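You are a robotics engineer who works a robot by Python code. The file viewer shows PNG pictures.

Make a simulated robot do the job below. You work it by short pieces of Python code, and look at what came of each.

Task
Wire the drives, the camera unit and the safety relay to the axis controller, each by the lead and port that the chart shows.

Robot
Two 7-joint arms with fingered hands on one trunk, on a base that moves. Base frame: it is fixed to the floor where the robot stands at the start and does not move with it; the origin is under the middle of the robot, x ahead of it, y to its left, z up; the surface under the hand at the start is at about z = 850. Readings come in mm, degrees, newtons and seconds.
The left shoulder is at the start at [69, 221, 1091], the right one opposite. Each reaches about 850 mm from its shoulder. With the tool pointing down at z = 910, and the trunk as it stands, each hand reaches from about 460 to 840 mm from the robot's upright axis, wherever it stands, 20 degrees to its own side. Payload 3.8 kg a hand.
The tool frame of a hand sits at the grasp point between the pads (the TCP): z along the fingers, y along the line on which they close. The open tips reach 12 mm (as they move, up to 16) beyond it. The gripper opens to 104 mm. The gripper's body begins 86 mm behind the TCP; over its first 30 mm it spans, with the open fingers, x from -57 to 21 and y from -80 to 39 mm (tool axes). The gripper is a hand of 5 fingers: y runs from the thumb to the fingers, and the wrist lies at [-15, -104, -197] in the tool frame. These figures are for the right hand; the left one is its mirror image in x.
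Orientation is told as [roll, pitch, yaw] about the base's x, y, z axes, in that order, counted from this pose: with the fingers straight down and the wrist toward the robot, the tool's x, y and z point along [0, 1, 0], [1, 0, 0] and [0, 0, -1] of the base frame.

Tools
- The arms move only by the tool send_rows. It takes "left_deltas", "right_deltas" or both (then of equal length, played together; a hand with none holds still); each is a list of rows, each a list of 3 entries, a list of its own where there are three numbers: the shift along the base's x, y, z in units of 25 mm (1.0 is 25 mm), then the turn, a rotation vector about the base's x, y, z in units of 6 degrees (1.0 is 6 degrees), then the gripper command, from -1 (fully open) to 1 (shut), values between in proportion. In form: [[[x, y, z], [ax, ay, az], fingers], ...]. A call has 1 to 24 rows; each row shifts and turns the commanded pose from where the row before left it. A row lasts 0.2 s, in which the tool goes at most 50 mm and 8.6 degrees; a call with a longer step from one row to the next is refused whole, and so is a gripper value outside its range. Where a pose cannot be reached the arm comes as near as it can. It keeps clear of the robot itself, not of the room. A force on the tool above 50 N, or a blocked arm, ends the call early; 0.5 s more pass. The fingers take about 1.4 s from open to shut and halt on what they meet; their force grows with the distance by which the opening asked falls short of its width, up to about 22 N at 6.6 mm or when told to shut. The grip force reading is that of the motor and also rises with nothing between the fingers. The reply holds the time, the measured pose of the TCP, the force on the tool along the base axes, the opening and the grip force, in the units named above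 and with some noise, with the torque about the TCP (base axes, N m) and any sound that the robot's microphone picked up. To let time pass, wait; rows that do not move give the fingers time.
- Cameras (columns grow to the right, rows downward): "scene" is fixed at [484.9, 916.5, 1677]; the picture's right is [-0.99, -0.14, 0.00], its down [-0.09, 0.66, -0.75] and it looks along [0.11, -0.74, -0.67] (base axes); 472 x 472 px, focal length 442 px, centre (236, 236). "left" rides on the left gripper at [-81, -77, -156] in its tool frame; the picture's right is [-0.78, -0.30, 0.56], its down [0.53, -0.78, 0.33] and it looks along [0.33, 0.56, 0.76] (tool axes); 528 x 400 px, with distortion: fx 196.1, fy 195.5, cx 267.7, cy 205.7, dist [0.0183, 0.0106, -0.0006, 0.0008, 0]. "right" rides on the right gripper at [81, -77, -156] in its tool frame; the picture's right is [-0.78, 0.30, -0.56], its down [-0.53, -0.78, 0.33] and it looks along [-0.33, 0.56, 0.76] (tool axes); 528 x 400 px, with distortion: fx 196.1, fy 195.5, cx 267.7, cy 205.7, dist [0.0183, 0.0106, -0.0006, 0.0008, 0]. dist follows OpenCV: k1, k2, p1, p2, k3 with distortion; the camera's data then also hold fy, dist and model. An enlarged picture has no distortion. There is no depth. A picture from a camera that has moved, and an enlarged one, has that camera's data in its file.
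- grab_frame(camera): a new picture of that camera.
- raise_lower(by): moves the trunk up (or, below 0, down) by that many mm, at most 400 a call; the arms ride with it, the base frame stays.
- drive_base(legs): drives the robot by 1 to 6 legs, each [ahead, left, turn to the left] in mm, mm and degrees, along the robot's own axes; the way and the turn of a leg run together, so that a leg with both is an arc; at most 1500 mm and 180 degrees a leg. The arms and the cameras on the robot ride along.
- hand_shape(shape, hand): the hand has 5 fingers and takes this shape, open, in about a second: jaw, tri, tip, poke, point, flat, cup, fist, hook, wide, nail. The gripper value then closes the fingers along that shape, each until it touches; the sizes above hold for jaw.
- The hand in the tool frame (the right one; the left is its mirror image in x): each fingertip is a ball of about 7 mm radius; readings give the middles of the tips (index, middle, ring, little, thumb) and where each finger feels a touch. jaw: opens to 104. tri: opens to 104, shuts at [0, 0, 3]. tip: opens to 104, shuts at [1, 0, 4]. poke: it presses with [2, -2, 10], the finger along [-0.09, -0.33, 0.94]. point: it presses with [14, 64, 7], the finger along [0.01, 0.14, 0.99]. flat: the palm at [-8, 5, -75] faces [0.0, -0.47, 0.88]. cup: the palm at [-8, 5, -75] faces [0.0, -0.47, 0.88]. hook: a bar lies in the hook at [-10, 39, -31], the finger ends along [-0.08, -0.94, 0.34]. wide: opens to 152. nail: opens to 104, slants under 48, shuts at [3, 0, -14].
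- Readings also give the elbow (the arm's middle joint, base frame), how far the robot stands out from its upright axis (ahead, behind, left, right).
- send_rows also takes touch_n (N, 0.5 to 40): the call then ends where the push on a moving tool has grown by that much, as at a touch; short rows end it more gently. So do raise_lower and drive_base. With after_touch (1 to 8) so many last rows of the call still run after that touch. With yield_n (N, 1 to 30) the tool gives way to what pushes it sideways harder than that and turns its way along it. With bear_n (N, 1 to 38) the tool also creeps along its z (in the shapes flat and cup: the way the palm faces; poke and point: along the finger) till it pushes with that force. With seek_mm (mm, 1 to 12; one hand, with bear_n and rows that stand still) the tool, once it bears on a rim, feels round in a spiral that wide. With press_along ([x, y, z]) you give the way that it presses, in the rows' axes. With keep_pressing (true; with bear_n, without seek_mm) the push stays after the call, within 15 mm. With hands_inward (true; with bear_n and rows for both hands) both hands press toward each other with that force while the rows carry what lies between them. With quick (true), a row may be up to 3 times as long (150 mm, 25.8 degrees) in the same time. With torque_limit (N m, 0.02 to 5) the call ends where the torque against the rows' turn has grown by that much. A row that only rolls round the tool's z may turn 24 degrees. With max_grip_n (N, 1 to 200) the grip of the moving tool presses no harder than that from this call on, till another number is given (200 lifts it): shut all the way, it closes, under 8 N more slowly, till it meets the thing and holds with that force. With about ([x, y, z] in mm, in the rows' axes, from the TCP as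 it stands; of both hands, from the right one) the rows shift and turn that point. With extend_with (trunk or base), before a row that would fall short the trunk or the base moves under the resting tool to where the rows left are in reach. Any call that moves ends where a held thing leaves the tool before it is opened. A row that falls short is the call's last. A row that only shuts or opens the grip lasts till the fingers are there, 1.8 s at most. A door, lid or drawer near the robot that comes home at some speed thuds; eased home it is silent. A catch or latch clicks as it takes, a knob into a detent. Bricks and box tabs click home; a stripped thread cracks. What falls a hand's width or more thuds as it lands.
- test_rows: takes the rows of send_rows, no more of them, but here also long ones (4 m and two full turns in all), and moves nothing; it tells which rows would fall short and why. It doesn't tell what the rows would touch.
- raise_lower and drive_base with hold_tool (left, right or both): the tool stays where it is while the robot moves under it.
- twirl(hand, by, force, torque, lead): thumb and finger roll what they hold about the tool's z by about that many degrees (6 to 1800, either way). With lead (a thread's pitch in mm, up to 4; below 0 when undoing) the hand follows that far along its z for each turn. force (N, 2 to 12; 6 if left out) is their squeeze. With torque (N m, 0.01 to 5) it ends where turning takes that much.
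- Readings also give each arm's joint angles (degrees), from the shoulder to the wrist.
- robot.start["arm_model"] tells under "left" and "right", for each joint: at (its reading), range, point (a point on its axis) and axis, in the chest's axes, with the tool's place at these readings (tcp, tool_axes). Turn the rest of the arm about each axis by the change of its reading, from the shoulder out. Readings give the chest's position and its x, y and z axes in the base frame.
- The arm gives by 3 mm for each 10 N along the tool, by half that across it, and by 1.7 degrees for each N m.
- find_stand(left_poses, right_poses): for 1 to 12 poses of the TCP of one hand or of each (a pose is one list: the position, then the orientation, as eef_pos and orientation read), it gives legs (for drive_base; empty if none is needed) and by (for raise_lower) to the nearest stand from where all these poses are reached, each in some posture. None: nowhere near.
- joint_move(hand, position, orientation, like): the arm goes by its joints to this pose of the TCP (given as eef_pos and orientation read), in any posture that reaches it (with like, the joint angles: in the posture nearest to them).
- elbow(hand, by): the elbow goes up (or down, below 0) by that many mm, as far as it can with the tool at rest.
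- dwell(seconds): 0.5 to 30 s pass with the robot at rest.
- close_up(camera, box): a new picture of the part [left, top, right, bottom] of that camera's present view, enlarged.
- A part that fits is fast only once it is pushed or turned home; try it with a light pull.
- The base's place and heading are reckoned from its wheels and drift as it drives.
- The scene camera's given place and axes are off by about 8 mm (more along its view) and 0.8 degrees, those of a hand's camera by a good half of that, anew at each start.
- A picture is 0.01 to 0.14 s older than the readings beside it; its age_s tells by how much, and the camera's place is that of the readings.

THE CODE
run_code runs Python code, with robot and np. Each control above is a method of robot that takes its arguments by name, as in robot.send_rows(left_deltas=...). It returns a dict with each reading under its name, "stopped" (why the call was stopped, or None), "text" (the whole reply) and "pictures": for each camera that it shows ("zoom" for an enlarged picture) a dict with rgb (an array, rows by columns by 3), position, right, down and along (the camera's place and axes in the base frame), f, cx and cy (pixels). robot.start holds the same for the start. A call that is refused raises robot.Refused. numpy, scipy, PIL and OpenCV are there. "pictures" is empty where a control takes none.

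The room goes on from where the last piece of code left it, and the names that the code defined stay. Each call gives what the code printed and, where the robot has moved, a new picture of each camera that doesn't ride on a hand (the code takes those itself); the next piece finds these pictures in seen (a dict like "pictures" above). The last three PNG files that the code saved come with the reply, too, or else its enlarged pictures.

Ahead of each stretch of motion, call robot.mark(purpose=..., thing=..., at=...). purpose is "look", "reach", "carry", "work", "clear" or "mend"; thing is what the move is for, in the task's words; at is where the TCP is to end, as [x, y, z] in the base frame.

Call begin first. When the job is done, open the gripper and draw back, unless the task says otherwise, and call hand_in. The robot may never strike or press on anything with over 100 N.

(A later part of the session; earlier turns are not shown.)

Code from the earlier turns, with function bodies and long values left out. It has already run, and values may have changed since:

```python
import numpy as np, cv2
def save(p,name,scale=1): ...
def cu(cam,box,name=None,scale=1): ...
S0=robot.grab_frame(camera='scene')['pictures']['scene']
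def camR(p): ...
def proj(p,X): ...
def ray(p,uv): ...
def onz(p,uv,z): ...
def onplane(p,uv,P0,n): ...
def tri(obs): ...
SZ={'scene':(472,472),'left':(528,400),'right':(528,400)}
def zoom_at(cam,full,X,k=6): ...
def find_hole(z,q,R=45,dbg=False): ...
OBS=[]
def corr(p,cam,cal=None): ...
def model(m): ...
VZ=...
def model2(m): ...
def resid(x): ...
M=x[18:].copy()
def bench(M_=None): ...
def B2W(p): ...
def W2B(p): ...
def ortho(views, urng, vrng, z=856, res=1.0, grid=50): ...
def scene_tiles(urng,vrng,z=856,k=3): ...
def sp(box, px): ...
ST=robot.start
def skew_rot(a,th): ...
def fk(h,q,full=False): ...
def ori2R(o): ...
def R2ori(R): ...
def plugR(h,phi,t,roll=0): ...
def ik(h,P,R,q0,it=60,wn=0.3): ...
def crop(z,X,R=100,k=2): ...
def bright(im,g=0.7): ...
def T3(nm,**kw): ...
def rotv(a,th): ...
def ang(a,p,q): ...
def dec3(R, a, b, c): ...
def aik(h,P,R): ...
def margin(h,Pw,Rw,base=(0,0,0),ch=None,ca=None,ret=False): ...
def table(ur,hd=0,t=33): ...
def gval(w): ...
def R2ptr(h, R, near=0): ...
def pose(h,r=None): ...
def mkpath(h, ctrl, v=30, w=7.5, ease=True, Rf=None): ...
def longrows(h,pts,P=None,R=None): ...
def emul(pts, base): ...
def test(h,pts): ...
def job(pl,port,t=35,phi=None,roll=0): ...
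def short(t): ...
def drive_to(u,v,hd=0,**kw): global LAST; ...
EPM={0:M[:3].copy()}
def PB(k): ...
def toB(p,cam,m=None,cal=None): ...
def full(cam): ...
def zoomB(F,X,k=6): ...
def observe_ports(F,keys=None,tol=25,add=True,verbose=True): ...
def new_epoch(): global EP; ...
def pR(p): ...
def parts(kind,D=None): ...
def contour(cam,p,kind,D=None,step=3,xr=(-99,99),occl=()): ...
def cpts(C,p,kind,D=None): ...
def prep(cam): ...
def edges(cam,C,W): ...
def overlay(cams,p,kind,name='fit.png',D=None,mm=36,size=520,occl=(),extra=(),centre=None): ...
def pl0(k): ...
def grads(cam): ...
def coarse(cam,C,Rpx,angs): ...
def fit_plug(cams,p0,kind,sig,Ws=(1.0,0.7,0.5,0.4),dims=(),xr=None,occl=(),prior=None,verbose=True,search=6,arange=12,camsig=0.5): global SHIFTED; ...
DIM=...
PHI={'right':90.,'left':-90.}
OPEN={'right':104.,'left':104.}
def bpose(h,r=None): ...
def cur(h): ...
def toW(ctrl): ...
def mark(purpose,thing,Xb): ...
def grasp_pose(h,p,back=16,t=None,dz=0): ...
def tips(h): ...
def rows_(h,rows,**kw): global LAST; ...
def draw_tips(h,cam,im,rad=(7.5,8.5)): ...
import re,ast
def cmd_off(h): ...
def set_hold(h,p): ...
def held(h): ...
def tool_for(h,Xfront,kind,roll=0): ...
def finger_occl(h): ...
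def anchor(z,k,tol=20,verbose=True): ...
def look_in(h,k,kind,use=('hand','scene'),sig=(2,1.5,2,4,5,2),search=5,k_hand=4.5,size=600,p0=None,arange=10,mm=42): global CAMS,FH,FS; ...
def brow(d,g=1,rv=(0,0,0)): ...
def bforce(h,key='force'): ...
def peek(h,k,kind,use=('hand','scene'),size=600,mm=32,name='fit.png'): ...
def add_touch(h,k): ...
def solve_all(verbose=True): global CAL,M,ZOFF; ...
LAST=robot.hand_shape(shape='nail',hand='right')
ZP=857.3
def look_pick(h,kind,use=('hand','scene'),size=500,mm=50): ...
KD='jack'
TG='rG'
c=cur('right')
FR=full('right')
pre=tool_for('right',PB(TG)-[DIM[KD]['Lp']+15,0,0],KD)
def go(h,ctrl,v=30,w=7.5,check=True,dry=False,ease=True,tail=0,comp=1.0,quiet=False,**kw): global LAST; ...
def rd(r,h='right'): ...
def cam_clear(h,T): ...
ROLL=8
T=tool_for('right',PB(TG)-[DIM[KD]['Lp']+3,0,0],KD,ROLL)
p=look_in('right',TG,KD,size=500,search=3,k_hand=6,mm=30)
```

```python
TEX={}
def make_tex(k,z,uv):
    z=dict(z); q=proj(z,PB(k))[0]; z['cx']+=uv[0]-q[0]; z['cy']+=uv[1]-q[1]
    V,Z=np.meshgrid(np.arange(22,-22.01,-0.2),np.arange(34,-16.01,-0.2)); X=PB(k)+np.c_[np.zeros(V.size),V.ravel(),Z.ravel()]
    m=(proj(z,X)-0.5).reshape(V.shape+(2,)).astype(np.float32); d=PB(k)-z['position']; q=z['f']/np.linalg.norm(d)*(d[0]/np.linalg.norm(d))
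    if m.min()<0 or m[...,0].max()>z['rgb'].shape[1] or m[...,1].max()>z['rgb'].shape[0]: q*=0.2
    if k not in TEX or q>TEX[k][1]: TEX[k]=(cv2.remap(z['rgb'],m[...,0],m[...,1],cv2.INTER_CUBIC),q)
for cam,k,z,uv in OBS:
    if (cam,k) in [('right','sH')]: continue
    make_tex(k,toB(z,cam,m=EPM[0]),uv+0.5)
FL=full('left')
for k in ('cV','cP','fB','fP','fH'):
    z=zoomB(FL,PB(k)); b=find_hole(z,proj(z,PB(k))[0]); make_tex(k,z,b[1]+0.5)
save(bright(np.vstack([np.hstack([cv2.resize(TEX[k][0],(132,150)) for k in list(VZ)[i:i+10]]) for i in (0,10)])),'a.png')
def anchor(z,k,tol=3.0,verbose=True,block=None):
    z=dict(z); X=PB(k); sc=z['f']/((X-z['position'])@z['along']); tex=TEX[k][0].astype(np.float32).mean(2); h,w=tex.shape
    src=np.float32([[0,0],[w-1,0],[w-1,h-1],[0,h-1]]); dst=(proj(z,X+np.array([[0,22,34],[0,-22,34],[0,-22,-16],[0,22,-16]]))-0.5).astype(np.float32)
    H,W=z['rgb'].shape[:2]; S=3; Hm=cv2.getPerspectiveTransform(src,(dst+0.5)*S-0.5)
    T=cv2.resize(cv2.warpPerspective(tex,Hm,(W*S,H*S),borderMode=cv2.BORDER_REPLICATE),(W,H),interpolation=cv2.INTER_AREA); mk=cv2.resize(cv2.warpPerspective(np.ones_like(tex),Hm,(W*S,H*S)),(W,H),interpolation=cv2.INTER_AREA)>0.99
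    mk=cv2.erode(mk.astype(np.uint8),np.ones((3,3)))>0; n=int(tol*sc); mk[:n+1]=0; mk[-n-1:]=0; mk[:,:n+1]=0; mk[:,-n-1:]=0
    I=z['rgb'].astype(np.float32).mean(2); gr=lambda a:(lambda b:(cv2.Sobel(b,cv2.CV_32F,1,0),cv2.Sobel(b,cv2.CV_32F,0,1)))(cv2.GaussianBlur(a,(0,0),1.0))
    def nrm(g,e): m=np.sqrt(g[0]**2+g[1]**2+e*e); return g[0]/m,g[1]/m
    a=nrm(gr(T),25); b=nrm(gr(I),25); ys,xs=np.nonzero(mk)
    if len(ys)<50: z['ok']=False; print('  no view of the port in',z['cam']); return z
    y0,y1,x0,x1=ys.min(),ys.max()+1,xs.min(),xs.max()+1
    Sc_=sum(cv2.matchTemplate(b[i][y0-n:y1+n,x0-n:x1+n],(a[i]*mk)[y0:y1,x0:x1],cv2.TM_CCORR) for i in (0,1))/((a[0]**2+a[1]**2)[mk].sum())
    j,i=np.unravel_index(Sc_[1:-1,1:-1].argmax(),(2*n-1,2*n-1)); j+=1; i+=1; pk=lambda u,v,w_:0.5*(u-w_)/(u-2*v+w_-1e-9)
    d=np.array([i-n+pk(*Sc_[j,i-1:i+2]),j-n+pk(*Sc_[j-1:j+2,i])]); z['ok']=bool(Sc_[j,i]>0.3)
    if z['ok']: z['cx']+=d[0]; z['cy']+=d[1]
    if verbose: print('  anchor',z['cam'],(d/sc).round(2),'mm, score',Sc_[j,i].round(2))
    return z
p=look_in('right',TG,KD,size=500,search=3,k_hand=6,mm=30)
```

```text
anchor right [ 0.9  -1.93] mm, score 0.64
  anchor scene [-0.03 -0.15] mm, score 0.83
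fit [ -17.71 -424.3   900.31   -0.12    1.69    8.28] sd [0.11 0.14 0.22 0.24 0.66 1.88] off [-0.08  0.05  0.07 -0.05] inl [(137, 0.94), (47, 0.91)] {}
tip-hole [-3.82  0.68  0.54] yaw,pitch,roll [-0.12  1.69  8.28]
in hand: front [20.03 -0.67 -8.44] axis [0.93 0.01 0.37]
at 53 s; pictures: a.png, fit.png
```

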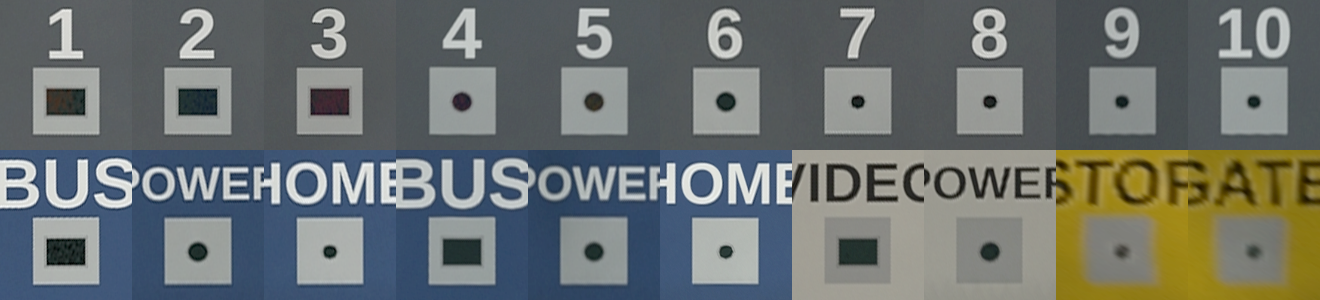

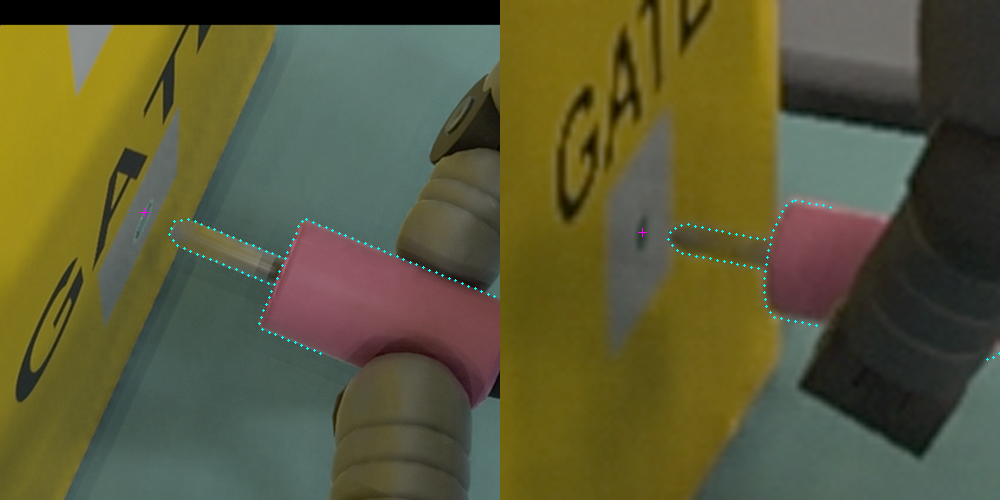

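```python
def heard(): return [l for l in LAST['text'].split('\n') if l.startswith('heard')]
def insert(h,k,kind,e,rv=(0,0,0),fmax=15,depth=None,over=8.5):
    # e: tip minus hole, as seen
    Lp=DIM[kind]['Lp']; depth=(Lp-6.5) if depth is None else depth; u0=bpose(h)[0][0]; gap=-e[0]
    n=int(np.ceil((gap+depth-1)/2.2)); st=(gap+depth-1)/n
    rows=[brow([1,-e[1],-e[2]],1,rv)]+[brow([st,0,0])]*n
    rows_(h,rows,touch_n=4.5); d=bpose(h)[0][0]-u0-gap; print('   in by',round(d,1),heard())
    if LAST['stopped'] and d<2.5: print('   pin stands on the plate'); return False
    left=Lp-d; n=int(np.ceil((left+over)/1.7)); rows_(h,[brow([(left+over)/n,0,0])]*n,touch_n=fmax); d=bpose(h)[0][0]-u0-gap
    print('   in by',round(d,1),heard(),LAST[h+'_fingertips'][0],LAST[h+'_fingertips'][4]); return any('snap' in x or 'click' in x for x in heard())
def pull(h,f=3.0):
    F=max(0,-bforce(h)[0]); n=int(np.ceil(F/1.9/2)); u0=bpose(h)[0][0]
    rows_(h,[brow([-2,0,0])]*n+[brow([-1,0,0])]*6,touch_n=float(F+f)); print('   pull: moved',round(bpose(h)[0][0]-u0,1),'F',bforce(h),heard()); return bool(LAST['stopped'])
mark('work','pink lead into safety relay GATE',tool_for('right',PB(TG),KD,ROLL))
ok=insert('right',TG,KD,[-3.7,-0.3,0.2]); print(ok)
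cams=peek('right',TG,KD,size=500)
```

```text
t 54.5 pos [ -21.1 -421.7  884.7] F [0.  0.4 0.6] w 10.9 grip 19.7 q [94, 38, -69, 32, 45, -70, 96]
   > right_touch: [[3.3, 9.7, -13.8], -, -, -, [3.7, -5.2, -15.8]]
   > stopped in row 6 (right hand): touch as t
   in by 7.9 []
t 56.8 pos [ -16.2 -425.1  886. ] F [-9.5  2.3  0.2] w 9.8 grip 22.3 q [96, 34, -69, 24, 45, -68, 93]
   > right_touch: [[3.8, 8.0, -14.6], -, -, -, [1.5, -4.1, -15.7]]
   > stopped in row 8 (right hand): touch as t
   in by 12.8 [] [3.7, 11.8, -14.3] [-0.2, -9.9, -16.8]
False
at 57 s; pictures: scene, fit.png
```

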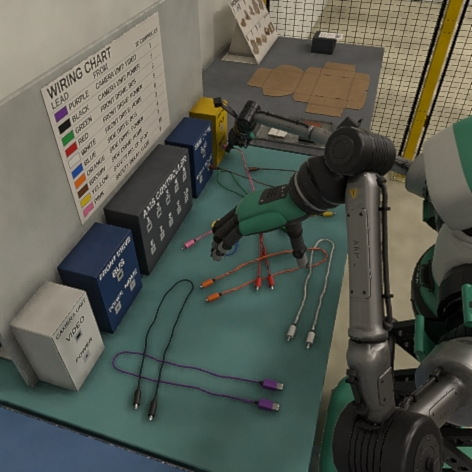

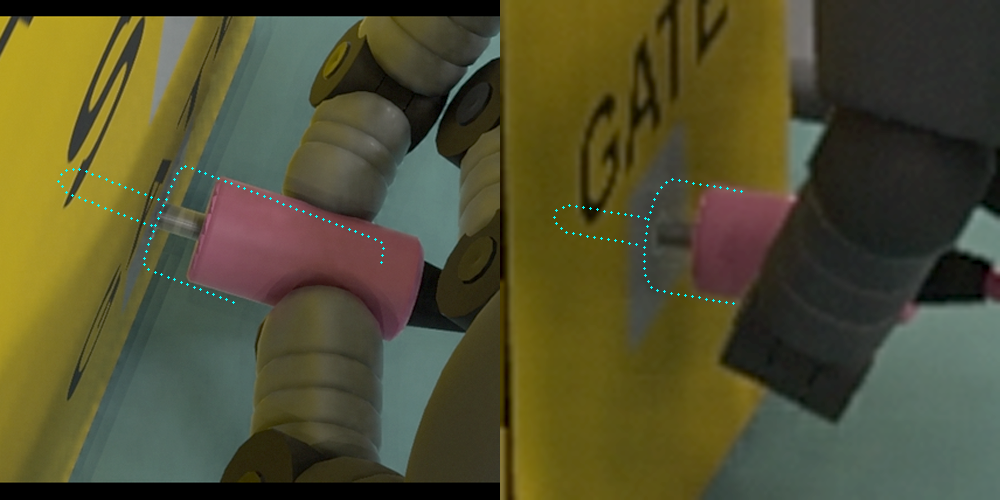

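```python
print(cmd_off('right'))
r=rows_('right',[brow([4,1.2,0]),brow([4,1.0,0]),brow([3.5,0.3,0])],touch_n=19); print(heard(),LAST['right_fingertips'],cmd_off('right'))
cams=peek('right',TG,KD,size=500)
```

```text
[ 1.31  2.7  -0.89]
t 57.7 pos [ -13.3 -422.3  885.1] F [-9.4 -0.3  0.2] w 10.6 grip 21.9 q [98, 27, -66, 12, 43, -64, 88]
   > right_touch: [[2.3, 7.8, -14.9], -, -, -, [1.9, -5.6, -16.6]]
   > right hand out of reach, approached as far as the arm can: row 2 (row 2: the arm is stretched; short by 4.0 mm and 0.0 degrees)
[] [[2.8, 11.7, -15.2], [-8.9, -2.6, -59.2], [-24.4, -3.8, -66.3], [-36.2, -5.9, -71.2], [2.0, -10.2, -17.1]] [ 2.19  1.89 -0.76]
at 58 s; pictures: scene, fit.png
```

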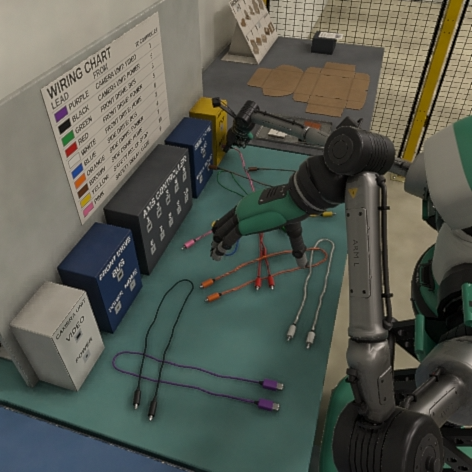

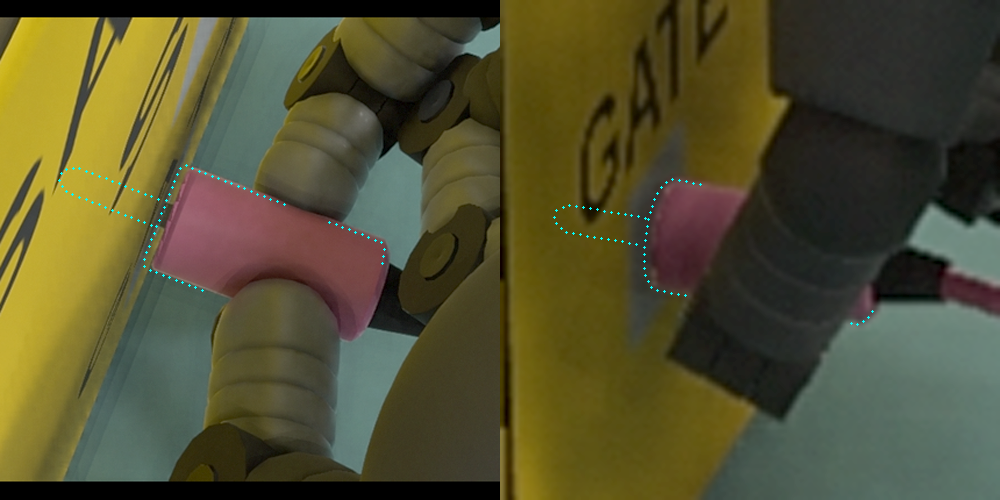

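```python
P,R=pose('right'); ab=(R@np.array([2.2,1.1,-15.8])).tolist()
rws=[brow([0,0,0],1,(-3.5,0,0)),brow([0,0,0],1,(-3.5,0,0)),brow([3,0,0]),brow([3,0,0])]
print(short(robot.test_rows(right_deltas=rws)['text']))
r=rows_('right',rws,touch_n=12,about=ab); print(heard(),LAST['right_fingertips'],cmd_off('right'))
cams=peek('right',TG,KD,size=500)
```

```text
every row is in reach
t 59.2 pos [  -9.4 -424.8  885.5] F [-13.8  -0.1  -1.4] w 10.6 grip 22.1 q [96, 32, -74, 24, 42, -66, 96]
   > right_touch: [[4.0, 7.9, -14.1], -, -, -, [1.8, -6.2, -16.6]]
[] [[2.8, 11.7, -15.2], [-8.9, -2.6, -59.2], [-24.4, -3.8, -66.3], [-36.2, -5.9, -71.2], [2.0, -10.2, -17.1]] [ 4.38  2.41 -1.33]
at 59 s; pictures: scene, fit.png
```

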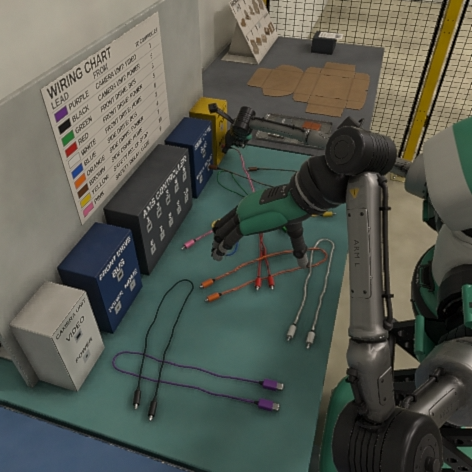

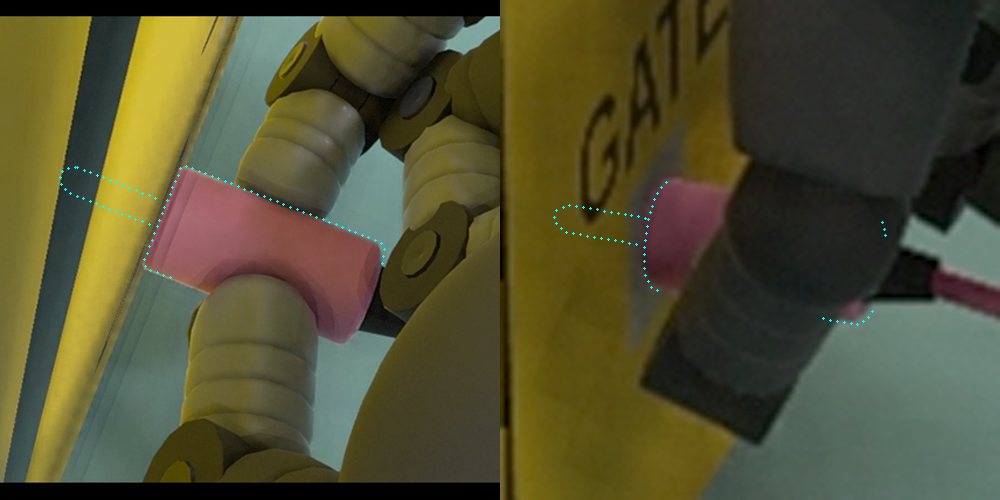

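```python
SOUNDS=[]
class Spy:
    def __init__(s,r): s._r=r
    def __getattr__(s,n):
        a=getattr(s._r,n)
        if not callable(a) or isinstance(a,type): return a
        def f(*x,**k):
            o=a(*x,**k)
            if isinstance(o,dict):
                for l in o.get('text','').split('\n'):
                    if l.startswith('heard'): SOUNDS.append((n,o.get('time'),l)); print('   SOUND',n,l)
            return o
        return f
robot=Spy(robot)
ok=pull('right',3.5)
def seat(h,k,kind,use=('hand','scene'),size=400):
    cams=[zoomB(full(h if u=='hand' else u),PB(k)-[12,0,0],k=6) for u in use]; oc=finger_occl(h)
    p,_=fit_plug(cams,np.r_[PB(k),0,0,0],kind,[4,.3,.3,3,3,2],occl=oc,xr=[(-30,0.5)]*len(cams),camsig=[0.1 if u=='scene' else 1.0 for u in use],search=0,Ws=(1.5,1.2,1,.7,.5))
    overlay(SHIFTED,p,kind,centre=PB(k)-[12,0,0],mm=30,size=size,occl=oc); print('   seat',p-np.r_[PB(k),0,0,0])
seat('right',TG,KD)
```

```text
t 61.6 pos [ -15.3 -420.2  884.2] F [ 8.6 -2.6  0.6] w 9.7 grip 21.9 q [94, 38, -74, 36, 41, -69, 100]
   > right_touch: [[3.7, 9.2, -14.0], -, -, -, [6.3, -5.1, -15.6]]
   pull: moved -5.9 F [ 8.56 -2.59  0.6 ] []
fit [   0.3  -424.89  900.11   -3.59    1.85    0.15] sd [0.23 0.27 0.26 0.51 0.92 1.99] off [-1.57  1.38  0.01 -0.  ] inl [(67, 0.96), (21, 0.67)] {}
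   seat [ 0.3   0.11 -0.06 -3.59  1.85  0.15]
at 62 s; pictures: scene, fit.png
```

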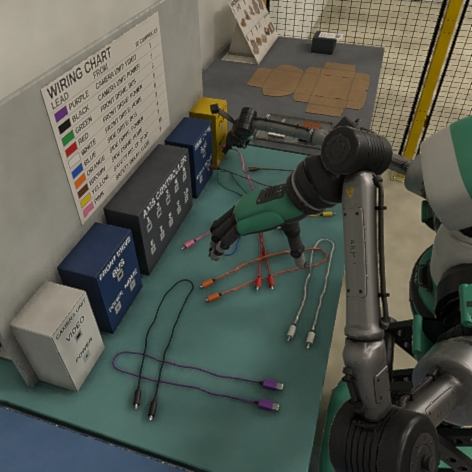

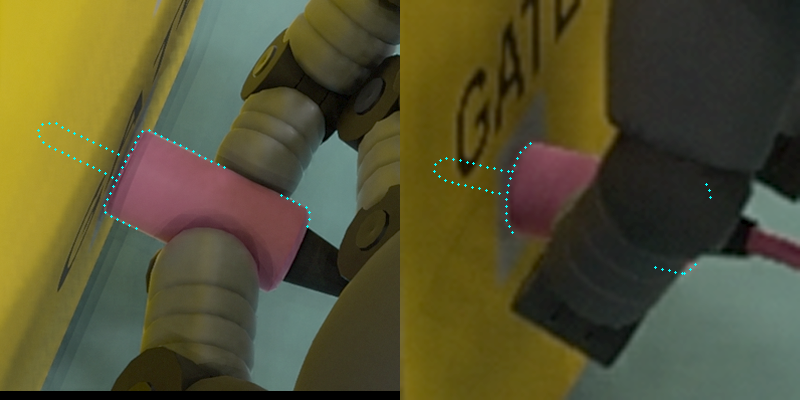

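```python
def pull(h,f=3.0):
    F=max(0,-bforce(h)[0]); L=F/1.8; n=int(np.ceil(L/3.)); u0=bpose(h)[0][0]; sv=-0.15 if h=='right' else 0.15
    rows_(h,([brow([-L/n,sv*L/n,0])]*n if n else [])+[brow([-0.9,0,0])]*4,touch_n=float(f)); print('   pull: moved',round(bpose(h)[0][0]-u0,1),'F',bforce(h).round(1)); return bforce(h)[0]
def release(h,thing,w=26):
    c=cur(h); mark('clear',thing,c[:3]+[-25,0,50]); F=max(0,bforce(h)[0])
    rows_(h,[brow([F/1.8,0,0],gval(w)),brow([0,0,0],gval(w)),brow([-1,0,1],gval(w))]); OPEN[h]=w
def table_view(name='top.png',urng=(-490,30),vrng=(-540,540),res=0.9,k=4):
    Sb=toB(S0,'scene'); uv=proj(Sb,[[u,v,855] for u in urng for v in vrng]); lo=np.clip(uv.min(0)-2,0,472); hi=np.clip(uv.max(0)+2,0,472); w=472/k; T=[]
    for i in range(int(np.ceil(max(1,(hi[0]-lo[0]-4)/(w-4))))):
        for j in range(int(np.ceil(max(1,(hi[1]-lo[1]-4)/(w-4))))):
            x0=min(lo[0]+i*(w-4),472-w); y0=min(lo[1]+j*(w-4),472-w); T.append(toB(cu('scene',[float(x0),float(y0),float(x0+w),float(y0+w)]),'scene'))
    im=orthoB(T,urng,vrng,res=res)
    if name: save(im,name)
    return im
def orthoB(views,urng,vrng,z=856,res=1.0):
    global B2W
    keep=B2W; B2W=lambda p: np.array(p,float)
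    try: return ortho(views,urng,vrng,z=z,res=res)
    finally: B2W=keep
def hand_view(cam,urng,vrng,res=0.7,name='hv.png',k=2.5):
    F=full(cam); W,H=SZ[cam]; w,h=W/k,H/k; T=[]
    uv=proj(F,[[u,v,855] for u in np.linspace(*urng,6) for v in np.linspace(*vrng,6) if (np.array([u,v,855])-F['position'])@F['along']>80]); lo=np.clip(uv.min(0),0,[W,H]); hi=np.clip(uv.max(0),0,[W,H])
    for x0 in np.arange(lo[0],hi[0],w-8):
        for y0 in np.arange(lo[1],hi[1],h-8):
            a=min(x0,W-w); b=min(y0,H-h); T.append(toB(cu(cam,[float(a),float(b),float(a+w),float(b+h)]),cam))
    im=orthoB(T,urng,vrng,res=res)
    if name: save(im,name)
    return im
FS=full('scene'); FL=full('left'); p=np.array([-41,34,ZP,56,0,0.]); p,_=fit_plug([zoomB(F,p[:3]) for F in (FS,FL)],p,'jack',[8,8,0.5,10,.5,1],camsig=[0.3,1],search=10); overlay(SHIFTED,p,'jack',size=300); PLUG=p
release('right','pink lead plug'); c=cur('right'); G=grasp_pose('right',PLUG,back=19,t=33); print(G)
mark('reach','second pink plug',G)
r=go('right',[c+[-12,0,45,0,0,0,0],[-100,-300,985,10,30,0,26],[G[0]-30,G[1]-50,960,G[3],33,0,26],[G[0]-4,G[1]-4,G[2]+45,G[3],33,0,26]],v=32)
table_view(vrng=(-540,260),res=0.7)
save(full('right')['rgb'],'a.png',1.6)
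```

```text
fit [-47.12  26.9  857.08  63.27   0.2    0.49] sd [0.41 0.56 0.48 0.47 0.47 0.99] off [ 0.19  0.03 -0.98 -1.16] inl [(102, 0.73), (140, 0.74)] {}
t 63.3 pos [ -15.3 -421.3  886.8] F [-0.5  0.   0. ] w 26.7 grip 0.1 q [95, 37, -74, 34, 41, -69, 99]
[-52.11  15.44 843.9   63.27  33.     0.  ]
t 67.4 pos [-56.    9.9 888.1] F [ 0.9  1.  -0.2] w 26.7 grip 0.0 q [86, 38, -75, 89, 43, -58, 95]
   rows 18 err [ 0.14 -1.56 -0.8  -0.05  0.1  -0.5 ]
at 67 s; pictures: scene, fit.png, top.png, a.png
```

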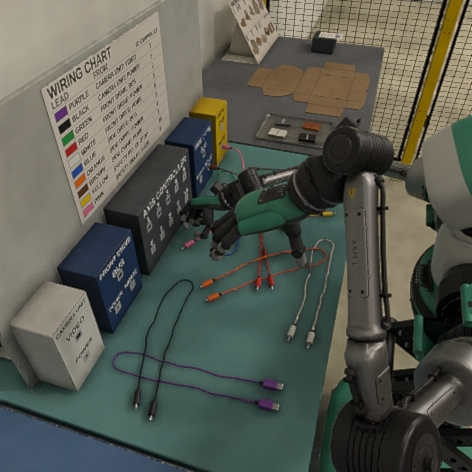

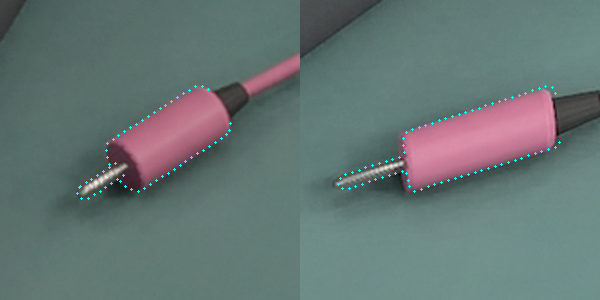

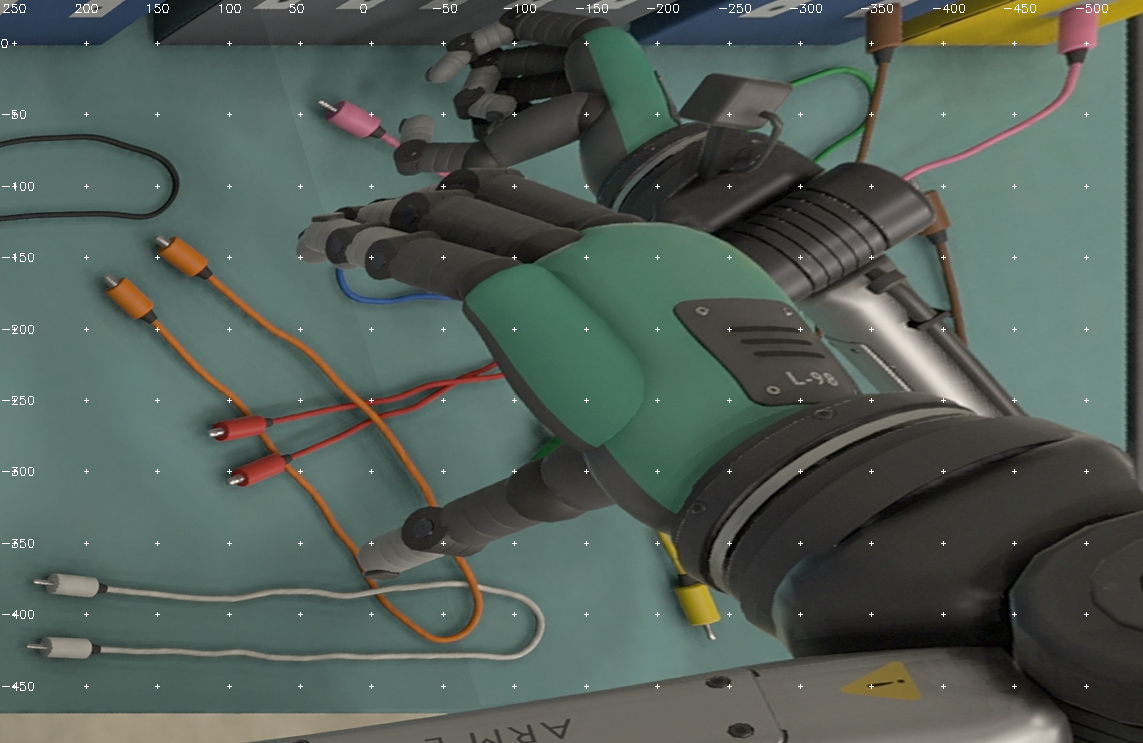

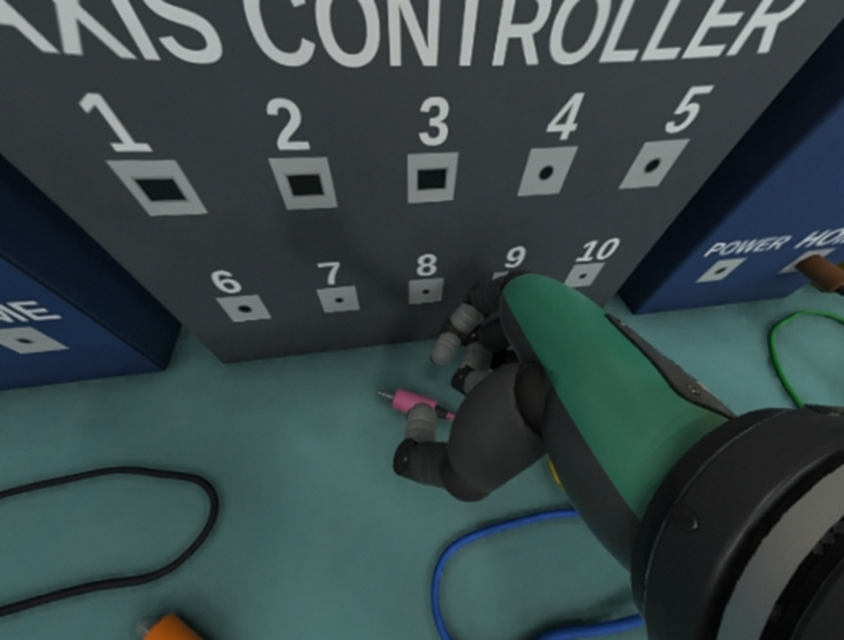

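```python
def aim(h,kind,use=('hand',),search=5):
    global PLUG
    cams=[zoomB(full(h if u=='hand' else u),PLUG[:3]-pR(PLUG)[:,0]*10,k=4.5 if u=='hand' else 6) for u in use]
    p,_=fit_plug(cams,PLUG,kind,[4,4,0.4,6,.5,.5],camsig=[0.1]+[1]*(len(use)-1),occl=finger_occl(h),search=search,arange=8); PLUG=p
    return overlay(SHIFTED,p,kind,size=360,mm=40,occl=finger_occl(h),name='aim.png')
def pick(h,kind,back=19,t=30,side=0,w=26,bear=3,show=True,dphi=0):
    G=grasp_pose(h,PLUG+[0,0,0,dphi,0,0],back=back,t=t); a=np.radians(G[3]); G[:2]+=side*np.array([-np.sin(a),np.cos(a)]); g=gval(w)
    go(h,[np.r_[G[:2],G[2]+24,G[3:6],w],np.r_[G[:2],G[2]+10,G[3:6],w]],v=14)
    rows_(h,[brow([0,0,-3.5],g)]+[brow([0,0,-2.2],g)]*5,touch_n=2.5); print('   tips in plug frame',((tips(h)[[0,4]]-PLUG[:3])@pR(PLUG)).ravel().round(1))
    T=(tips(h)[[0,4]]-PLUG[:3])@pR(PLUG)
    if T[:,2].mean()>4.5: print('   stopped high'); return False
    return shut(h,kind,bear,show)
def shut(h,kind,bear=3,show=True):
    global PLUG
    rows_(h,[[[0,0,0],[0,0,0],1]]*2,bear_n=bear,press_along=[0,0,-1]); OPEN[h]=0; print('   tips',LAST[h+'_fingertips'][0],LAST[h+'_fingertips'][4])
    T=tips(h)[[0,4]]; p=PLUG.copy(); a=pR(p)[:,0]; m=T.mean(0); p[:2]=(m+a*((p[:3]-m)@a))[:2]
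    p,_=fit_plug([zoomB(full(h),p[:3]-a*10)],p,kind,[3,3,0.4,6,1,.5],camsig=0.1,occl=finger_occl(h),search=3,arange=8); PLUG=p
    if show: overlay(SHIFTED,p,kind,size=360,occl=finger_occl(h),name='held.png')
    print('   tips in plug frame',((tips(h)[[0,4]]-p[:3])@pR(p)).ravel().round(1)); set_hold(h,p); return LAST[h+'_grip_force']>5
FR=full('right'); ob=observe_ports(FR,keys=[1,2,3,4,5,6,7,8,10,'sP','fH'],tol=20,verbose=False); solve_all()
aim('right','jack'); ok=pick('right','jack'); print(ok)
```

```text
rms 0.15 n 107 L [ 0.05 -0.17 -0.19  1.29 -1.76  8.23] R [-0.44  0.04 -0.24  3.7   0.35  1.74] S [ 0.68 -0.18  0.1   1.03 -1.64 -6.22] M [778.11  47.52  -9.79  -4.92] touch [-1.01 -0.28] bad []
fit [-45.45  26.07 856.96  62.22   0.1    0.46] sd [0.19 0.11 0.36 0.23 0.45 0.5 ] off [0.   0.01] inl [(130, 0.87)] {}
t 68.5 pos [-51.1  14.1 852.6] F [-0.  -0.4  0.5] w 26.7 grip 0.1 q [84, 34, -76, 84, 41, -59, 95]
   rows 4 err [-0.17  0.   -0.86 -0.03  0.1   0.4 ]
t 70.1 pos [-51.1  13.9 844.9] F [-0.4  0.2  2.1] w 26.0 grip 0.0 q [84, 34, -78, 84, 41, -58, 96]
   > right_touch: [[-2.6, 22.3, -8.4], -, -, -, -]
   > stopped in row 5 (right hand): touch as t
   tips in plug frame [-18.7 -21.4   0.5 -17.5  20.3   1.6]
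t 71.0 pos [-51.1  13.7 845. ] F [-0.5 -1.5  3.1] w 10.5 grip 7.4 q [84, 34, -77, 84, 41, -58, 96]
   > right_mean force: [-0.27, 0.35, 2.17]
   > right_touch: [[0.1, 10.1, -9.9], -, -, -, [0.3, -12.3, -11.1]]
   tips [3.2, 10.7, -12.9] [2.9, -14.6, -14.7]
fit [-47.47  27.28 857.03  62.01   0.     0.47] sd [0.19 0.11 0.33 0.32 0.58 0.5 ] off [-0. -0.] inl [(131, 0.8)] {}
   tips in plug frame [-17.4 -14.    0.8 -18.6  11.3   2.1]
in hand: front [17.87 -3.23 -3.53] axis [0.86 0.   0.5 ]
True
at 71 s; pictures: scene, aim.png, held.png
```

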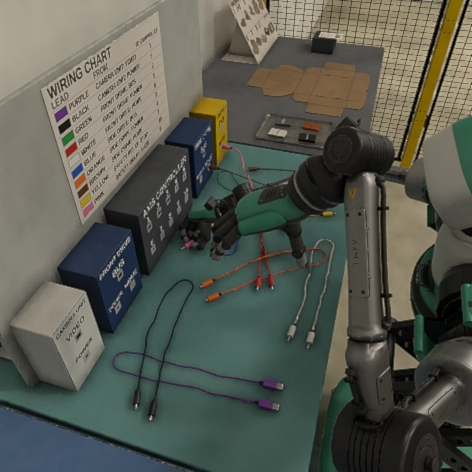

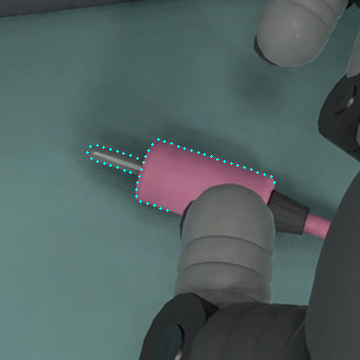

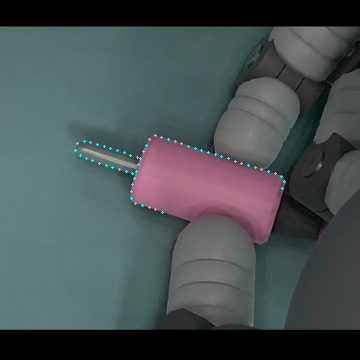

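```python
def synth(k):
    t=TEX[k][0].astype(np.float32); V,Z=np.meshgrid(np.arange(22,-22.01,-0.2),np.arange(34,-16.01,-0.2)); m=np.maximum(abs(V),abs(Z))
    plate=np.median(t[(m>8)&(m<9.5)],0); box=np.median(t[(abs(V)>14)&(abs(Z)<8)],0); hole=np.median(t[m<1.2],0)
    s=np.where((m<11)[...,None],plate,box)
    kd=PKIND[k]; hm=(abs(V)<6.5)&(abs(Z)<4.5) if kd=='usb' else np.hypot(V,Z)<(2.15 if kd=='jack' else 3.2)
    s[hm]=hole
    if TEX[k][1]>0.9: s[Z>12]=t[Z>12]
    return s.astype(np.float32),(np.ones_like(V) if TEX[k][1]>0.9 else (Z<12.5)*1.).astype(np.float32)
PKIND={k:'usb' if k in (1,2,3,'fB','sB','cV') else 'barrel' if k in (4,5,6,'fP','sP','cP') else 'jack' for k in VZ}
print({k:round(TEX[k][1],1) for k in TEX})
def anchor(z,k,tol=3.0,verbose=True):
    z=dict(z); X=PB(k); sc=z['f']/((X-z['position'])@z['along']); tex,val=synth(k); h,w=val.shape
    src=np.float32([[0,0],[w-1,0],[w-1,h-1],[0,h-1]]); dst=(proj(z,X+np.array([[0,22,34],[0,-22,34],[0,-22,-16],[0,22,-16]]))-0.5).astype(np.float32)
    H,W=z['rgb'].shape[:2]; S=3; Hm=cv2.getPerspectiveTransform(src,(dst+0.5)*S-0.5)
    T=cv2.resize(cv2.warpPerspective(tex,Hm,(W*S,H*S),borderMode=cv2.BORDER_REPLICATE),(W,H),interpolation=cv2.INTER_AREA); mk=cv2.resize(cv2.warpPerspective(val,Hm,(W*S,H*S)),(W,H),interpolation=cv2.INTER_AREA)>0.99
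    n=int(tol*sc); mk[:n+1]=0; mk[-n-1:]=0; mk[:,:n+1]=0; mk[:,-n-1:]=0
    def gr(a):
        b=cv2.GaussianBlur(a,(0,0),1.0); g=np.concatenate([cv2.Sobel(b,cv2.CV_32F,1,0),cv2.Sobel(b,cv2.CV_32F,0,1)],2); return g/np.sqrt((g**2).sum(2,keepdims=True)+40**2)
    a=gr(T); b=gr(z['rgb'].astype(np.float32)); ys,xs=np.nonzero(mk)
    if len(ys)<50: z['ok']=False; print('  no view of the port in',z['cam']); return z
    y0,y1,x0,x1=ys.min(),ys.max()+1,xs.min(),xs.max()+1
    Sc_=sum(cv2.matchTemplate(np.ascontiguousarray(b[y0-n:y1+n,x0-n:x1+n,i]),np.ascontiguousarray((a[...,i]*mk)[y0:y1,x0:x1]),cv2.TM_CCORR) for i in range(6))/((a**2).sum(2)[mk].sum())
    j,i=np.unravel_index(Sc_[1:-1,1:-1].argmax(),(2*n-1,2*n-1)); j+=1; i+=1; pk=lambda u,v,w_:0.5*(u-w_)/(u-2*v+w_-1e-9)
    d=np.array([i-n+pk(*Sc_[j,i-1:i+2]),j-n+pk(*Sc_[j-1:j+2,i])]); z['ok']=bool(Sc_[j,i]>0.3)
    if z['ok']: z['cx']+=d[0]; z['cy']+=d[1]
    if verbose: print('  anchor',z['cam'],(d/sc).round(2),'mm, score',Sc_[j,i].round(2))
    return z
KD='jack'; TG=9; ROLL=8
pre=tool_for('right',PB(TG)-[DIM[KD]['Lp']+15,0,0],KD,ROLL); pre[4]-=3; c=cur('right')
mark('carry','pink lead to controller port 9',tool_for('right',PB(TG),KD,ROLL))
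r=go('right',[c+[-6,-3,40,0,0,0,0],pre+[-35,15,8,15,2,-3,0],pre],v=16,w=6,tail=1)
p=look_in('right',TG,KD,use=('hand','scene','left'),size=480,search=4,k_hand=5,mm=38)
```

```text
{1: np.float64(1.5), 2: np.float64(1.5), 3: np.float64(1.5), 4: np.float64(1.5), 5: np.float64(1.6), 6: np.float64(1.2), 7: np.float64(1.3), 8: np.float64(1.3), 9: np.float64(1.3), 10: np.float64(1.3), 'sB': np.float64(1.5), 'sP': np.float64(1.3), 'sH': np.float64(1.0), 'fH': np.float64(1.2), 'fP': np.float64(1.2), 'fB': np.float64(1.4), 'cV': np.float64(1.4), 'cP': np.float64(1.2), 'rS': np.float64(0.5), 'rG': np.float64(0.5)}
t 74.9 pos [-42.7 -56.8 895.2] F [-0.4  0.6 -0.6] w 7.2 grip 10.2 q [91, 18, -72, 64, 36, -101, 138]
   > right_touch: [[4.1, 4.8, -12.5], -, -, -, [2.3, -8.3, -13.7]]
   rows 15 err [-0.08 -0.25 -2.53  0.11 -0.31 -0.2 ]
  anchor right [-0.73  0.64] mm, score 0.87
  anchor scene [-0.39  0.4 ] mm, score 0.91
  anchor left [-1.28 -2.76] mm, score 0.85
fit [-29.03 -56.66 908.83   3.01  -0.6   10.58] sd [0.11 0.14 0.24 0.22 0.55 1.69] off [-0.02  0.08  0.02 -0.04  0.   -0.04] inl [(131, 0.92), (51, 0.45), (38, 0.5)] {}
tip-hole [-15.15  -0.93  -1.4 ] yaw,pitch,roll [ 3.01 -0.6  10.58]
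in hand: front [18.26 -1.95 -5.89] axis [ 0.88 -0.05  0.47]
at 75 s; pictures: scene, fit.png
```

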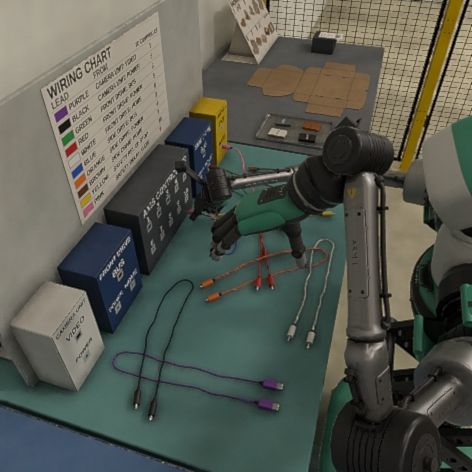

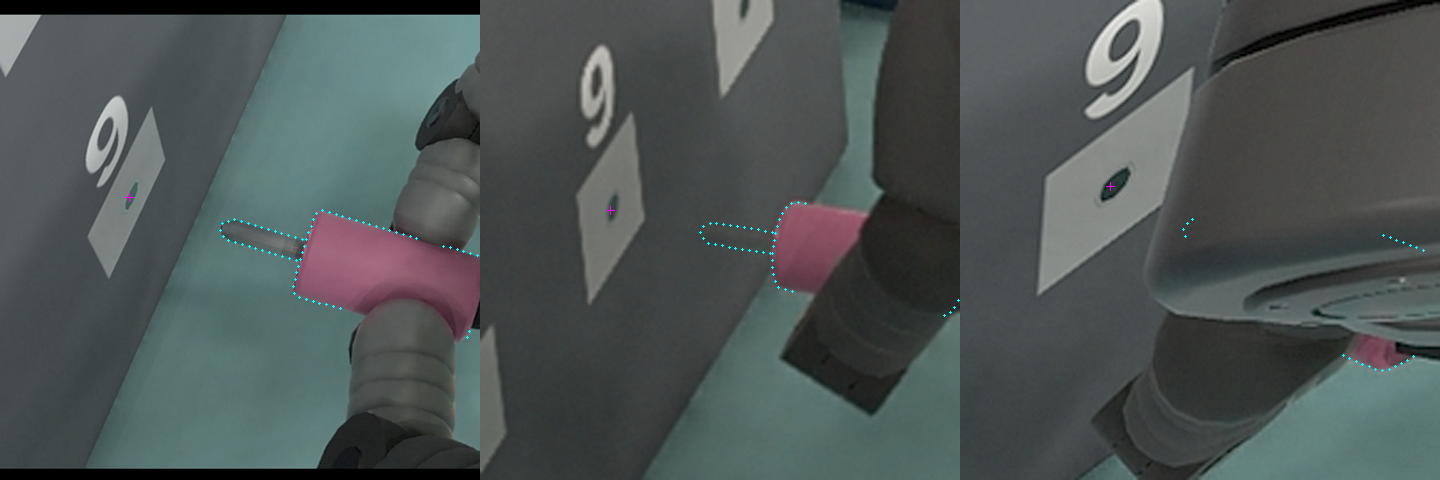

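```python
def close_in(h,k,kind,roll=0,gap=3,use=('hand','scene'),size=460):
    T=tool_for(h,PB(k)-[DIM[kind]['Lp']+gap,0,0],kind,roll); E=tool_for(h,PB(k)+[10,0,0],kind,roll)
    print('camera clear',round(cam_clear(h,tool_for(h,PB(k)+[4,0,0],kind,roll)),1),short(test(h,toW([T,E]))))
    go(h,[T],v=6,w=3,tail=1)
    p=look_in(h,k,kind,use=use,size=size,search=2.5,k_hand=6,mm=30,sig=(2,1.5,2,2,2.5,2),arange=4)
    return p,p[:3]+pR(p)[:,0]*DIM[kind]['Lp']-PB(k)
p,e=close_in('right',TG,KD,ROLL)
```

```text
camera clear 19.6 every row is in reach
t 76.2 pos [-30.5 -54.9 896.6] F [-0.3 -1.1 -0.5] w 7.6 grip 9.8 q [92, 14, -72, 58, 35, -100, 138]
   > right_touch: [[3.6, 5.0, -13.7], -, -, -, [2.8, -7.6, -14.0]]
   rows 5 err [-0.12 -0.51  0.29  0.03  0.1   0.16]
  anchor right [-0.15  0.1 ] mm, score 0.82
  anchor scene [-0.42  0.37] mm, score 0.88
fit [-15.92 -54.61 909.    -1.21   1.63  11.26] sd [0.11 0.15 0.26 0.23 0.59 1.97] off [-0.01  0.06  0.   -0.05] inl [(132, 0.83), (51, 0.75)] {}
tip-hole [-2.03  0.1  -0.69] yaw,pitch,roll [-1.21  1.63 11.26]
in hand: front [18.52 -2.73 -4.04] axis [ 0.9  -0.03  0.44]
at 76 s; pictures: scene, fit.png
```

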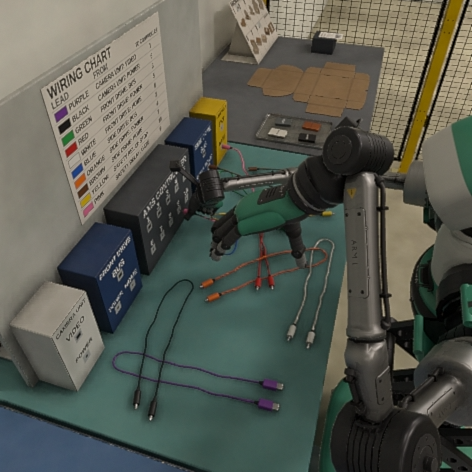

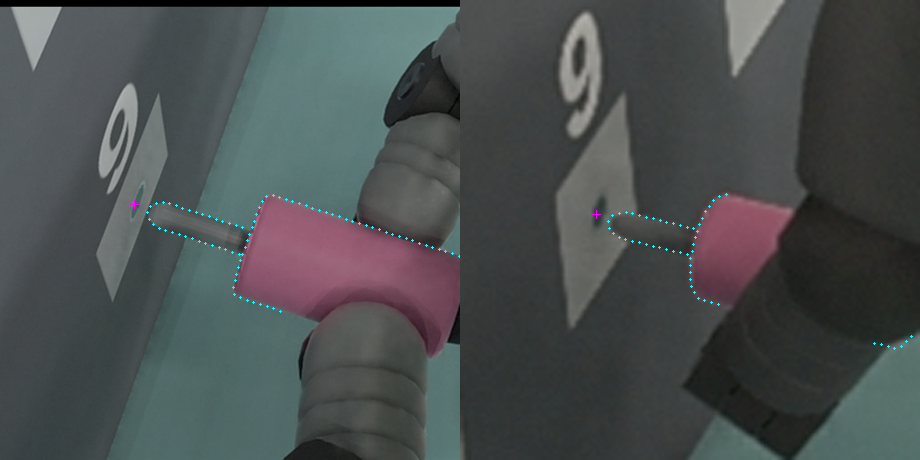

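```python
def insert(h,k,kind,e,rv=(0,0,0),fmax=24,depth=None,over=10.5):
    Lp=DIM[kind]['Lp']; depth=(Lp-6.5) if depth is None else depth; u0=bpose(h)[0][0]; gap=-e[0]; sv=0.22 if h=='right' else -0.22
    n=int(np.ceil((gap+depth-0.7)/2.4)); st=(gap+depth-0.7)/n
    rows_(h,[brow([0.7,-e[1],-e[2]],1,rv)]+[brow([st,0,0])]*n,touch_n=5); d=bpose(h)[0][0]-u0-gap; print('   in by',round(d,1))
    if LAST['stopped'] and d<2.8: print('   pin stands on the plate'); return False
    return press(h,Lp-d,fmax,over,u0+gap)
def press(h,left,fmax=24,over=10.5,uref=0):
    sv=0.22 if h=='right' else -0.22; n0=len(SOUNDS); F=bforce(h)
    L=left+over-max(0,-F[0])/1.8; lat=np.clip(F[1:]/2.5,-1.5,1.5)*(np.abs(F[1:])>1.2)
    rows_(h,[brow([L/4,sv*over*0.25+lat[0],lat[1]]),brow([L/4,sv*over*0.45,0]),brow([L/4,sv*over*0.2,0]),brow([L/4,sv*over*0.1,0])],touch_n=fmax)
    print('   in by',round(bpose(h)[0][0]-uref,1),LAST[h+'_fingertips'][0],LAST[h+'_fingertips'][4]); cmd_off(h); return len(SOUNDS)>n0
mark('work','pink lead into controller port 9',tool_for('right',PB(TG),KD,ROLL))
ok=insert('right',TG,KD,e); print(ok)
if ok: pull('right')
seat('right',TG,KD)
```

```text
t 77.7 pos [-21.4 -54.8 897.2] F [-3.2  1.  -1.1] w 7.3 grip 19.6 q [92, 12, -72, 54, 35, -98, 137]
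   > right_touch: [[2.9, 5.1, -12.8], -, -, -, [2.5, -7.8, -13.2]]
   in by 7.1
t 79.1 pos [-11.7 -53.4 898.2] F [-14.8  -4.    0. ] w 6.9 grip 21.8 q [94, 9, -72, 47, 34, -96, 135]
   > right_touch: [[4.2, 5.9, -11.7], -, -, -, [2.8, -8.3, -13.3]]
   > heard: snap
   in by 16.8 [2.8, 10.3, -13.6] [1.8, -12.9, -15.6]
False
fit [  0.42 -55.1  910.11  -1.2    2.26  -0.71] sd [0.2  0.23 0.24 0.36 0.87 1.93] off [ 0.37  1.82 -0.   -0.03] inl [(79, 0.96), (26, 0.81)] {}
   seat [ 0.42 -0.1   0.02 -1.2   2.26 -0.71]
at 79 s; pictures: scene, fit.png
```

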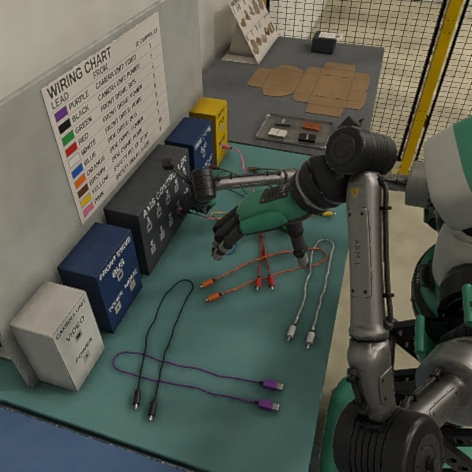

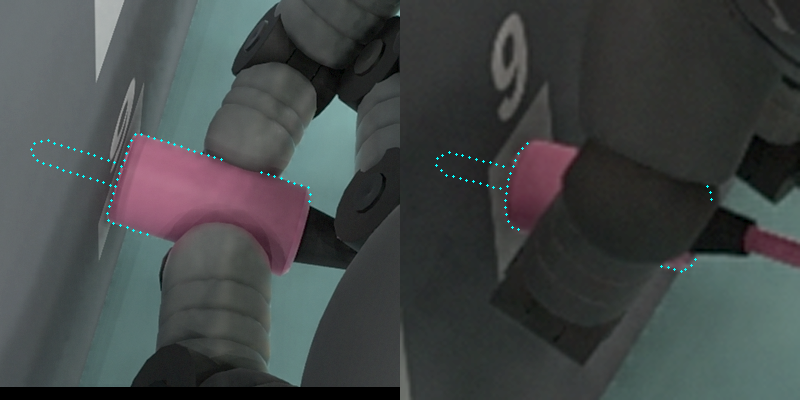

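```python
def listen(o,n=''):
    for l in o.get('text','').split('\n'):
        if l.startswith('heard'): SOUNDS.append((n,o.get('time'),l)); print('   SOUND',n,l)
    return o
def rows_(h,rows,**kw):
    global LAST
    LAST=listen(robot.send_rows(**{h+'_deltas':rows},**kw),'rows'); rd(LAST,h); return LAST
def cmd_off(h):
    t=listen(robot.test_rows(**{h+'_deltas':[[[0,0,0],[0,0,0],gval(OPEN[h])]]}),'idle')['text']
    a=np.array(ast.literal_eval(re.search(r'base frame\): (\[\[.*\]\])',t).group(1))); return (W2B(a)-tips(h)).mean(0)
def full(cam):
    p=listen(robot.grab_frame(camera=cam),'idle')['pictures'][cam]; q=toB(p,cam); q['raw']=p; q['cam']=cam; return q
def press(h,left,fmax=24,over=10.5,uref=0):
    sv=0.12 if h=='right' else -0.12; n0=len(SOUNDS); F=bforce(h)
    L=left+over-max(0,-F[0])/1.8; lat=np.clip(F[1:]/2.5,-1.5,1.5)*(np.abs(F[1:])>1.2)
    rows_(h,[brow([L/4,sv*over*0.25+lat[0],lat[1]]),brow([L/4,sv*over*0.45,0]),brow([L/4,sv*over*0.2,0]),brow([L/4,sv*over*0.1,0])],touch_n=fmax)
    print('   in by',round(bpose(h)[0][0]-uref,1),LAST[h+'_fingertips'][0],LAST[h+'_fingertips'][4]); cmd_off(h); return len(SOUNDS)>n0
f=pull('right'); seat('right',TG,KD,size=300)
FS=full('scene'); p=pl0('brownB'); p[2]=ZP; p,_=fit_plug([zoomB(FS,p[:3])],p,'jack',[8,8,0.3,10,.5,1],camsig=0.1,search=10); overlay(SHIFTED,p,'jack',size=400,mm=60,name='aim.png'); PLUG=p
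```

```text
t 80.7 pos [-14.5 -53.8 896.7] F [ 2.  -0.3  1.1] w 6.2 grip 20.0 q [93, 10, -72, 50, 34, -97, 136]
   > right_touch: [[4.0, 5.0, -11.6], -, -, -, [4.4, -8.3, -11.9]]
   > stopped in row 5 (right hand): touch as t
   pull: moved -2.8 F [ 2.  -0.3  1.1]
fit [  0.42 -55.13 910.01  -1.68   2.07   0.38] sd [0.2  0.23 0.23 0.37 0.89 1.93] off [-0.57  0.61  0.01 -0.01] inl [(74, 0.96), (26, 0.92)] {}
   seat [ 0.42 -0.13 -0.07 -1.68  2.07  0.38]
fit [-106.55 -380.53  857.27   23.77   -0.09    0.01] sd [0.28 0.51 0.3  1.03 0.49 1.  ] off [-0.  0.] inl [(87, 0.57)] {}
at 81 s; pictures: scene, fit.png, aim.png
```

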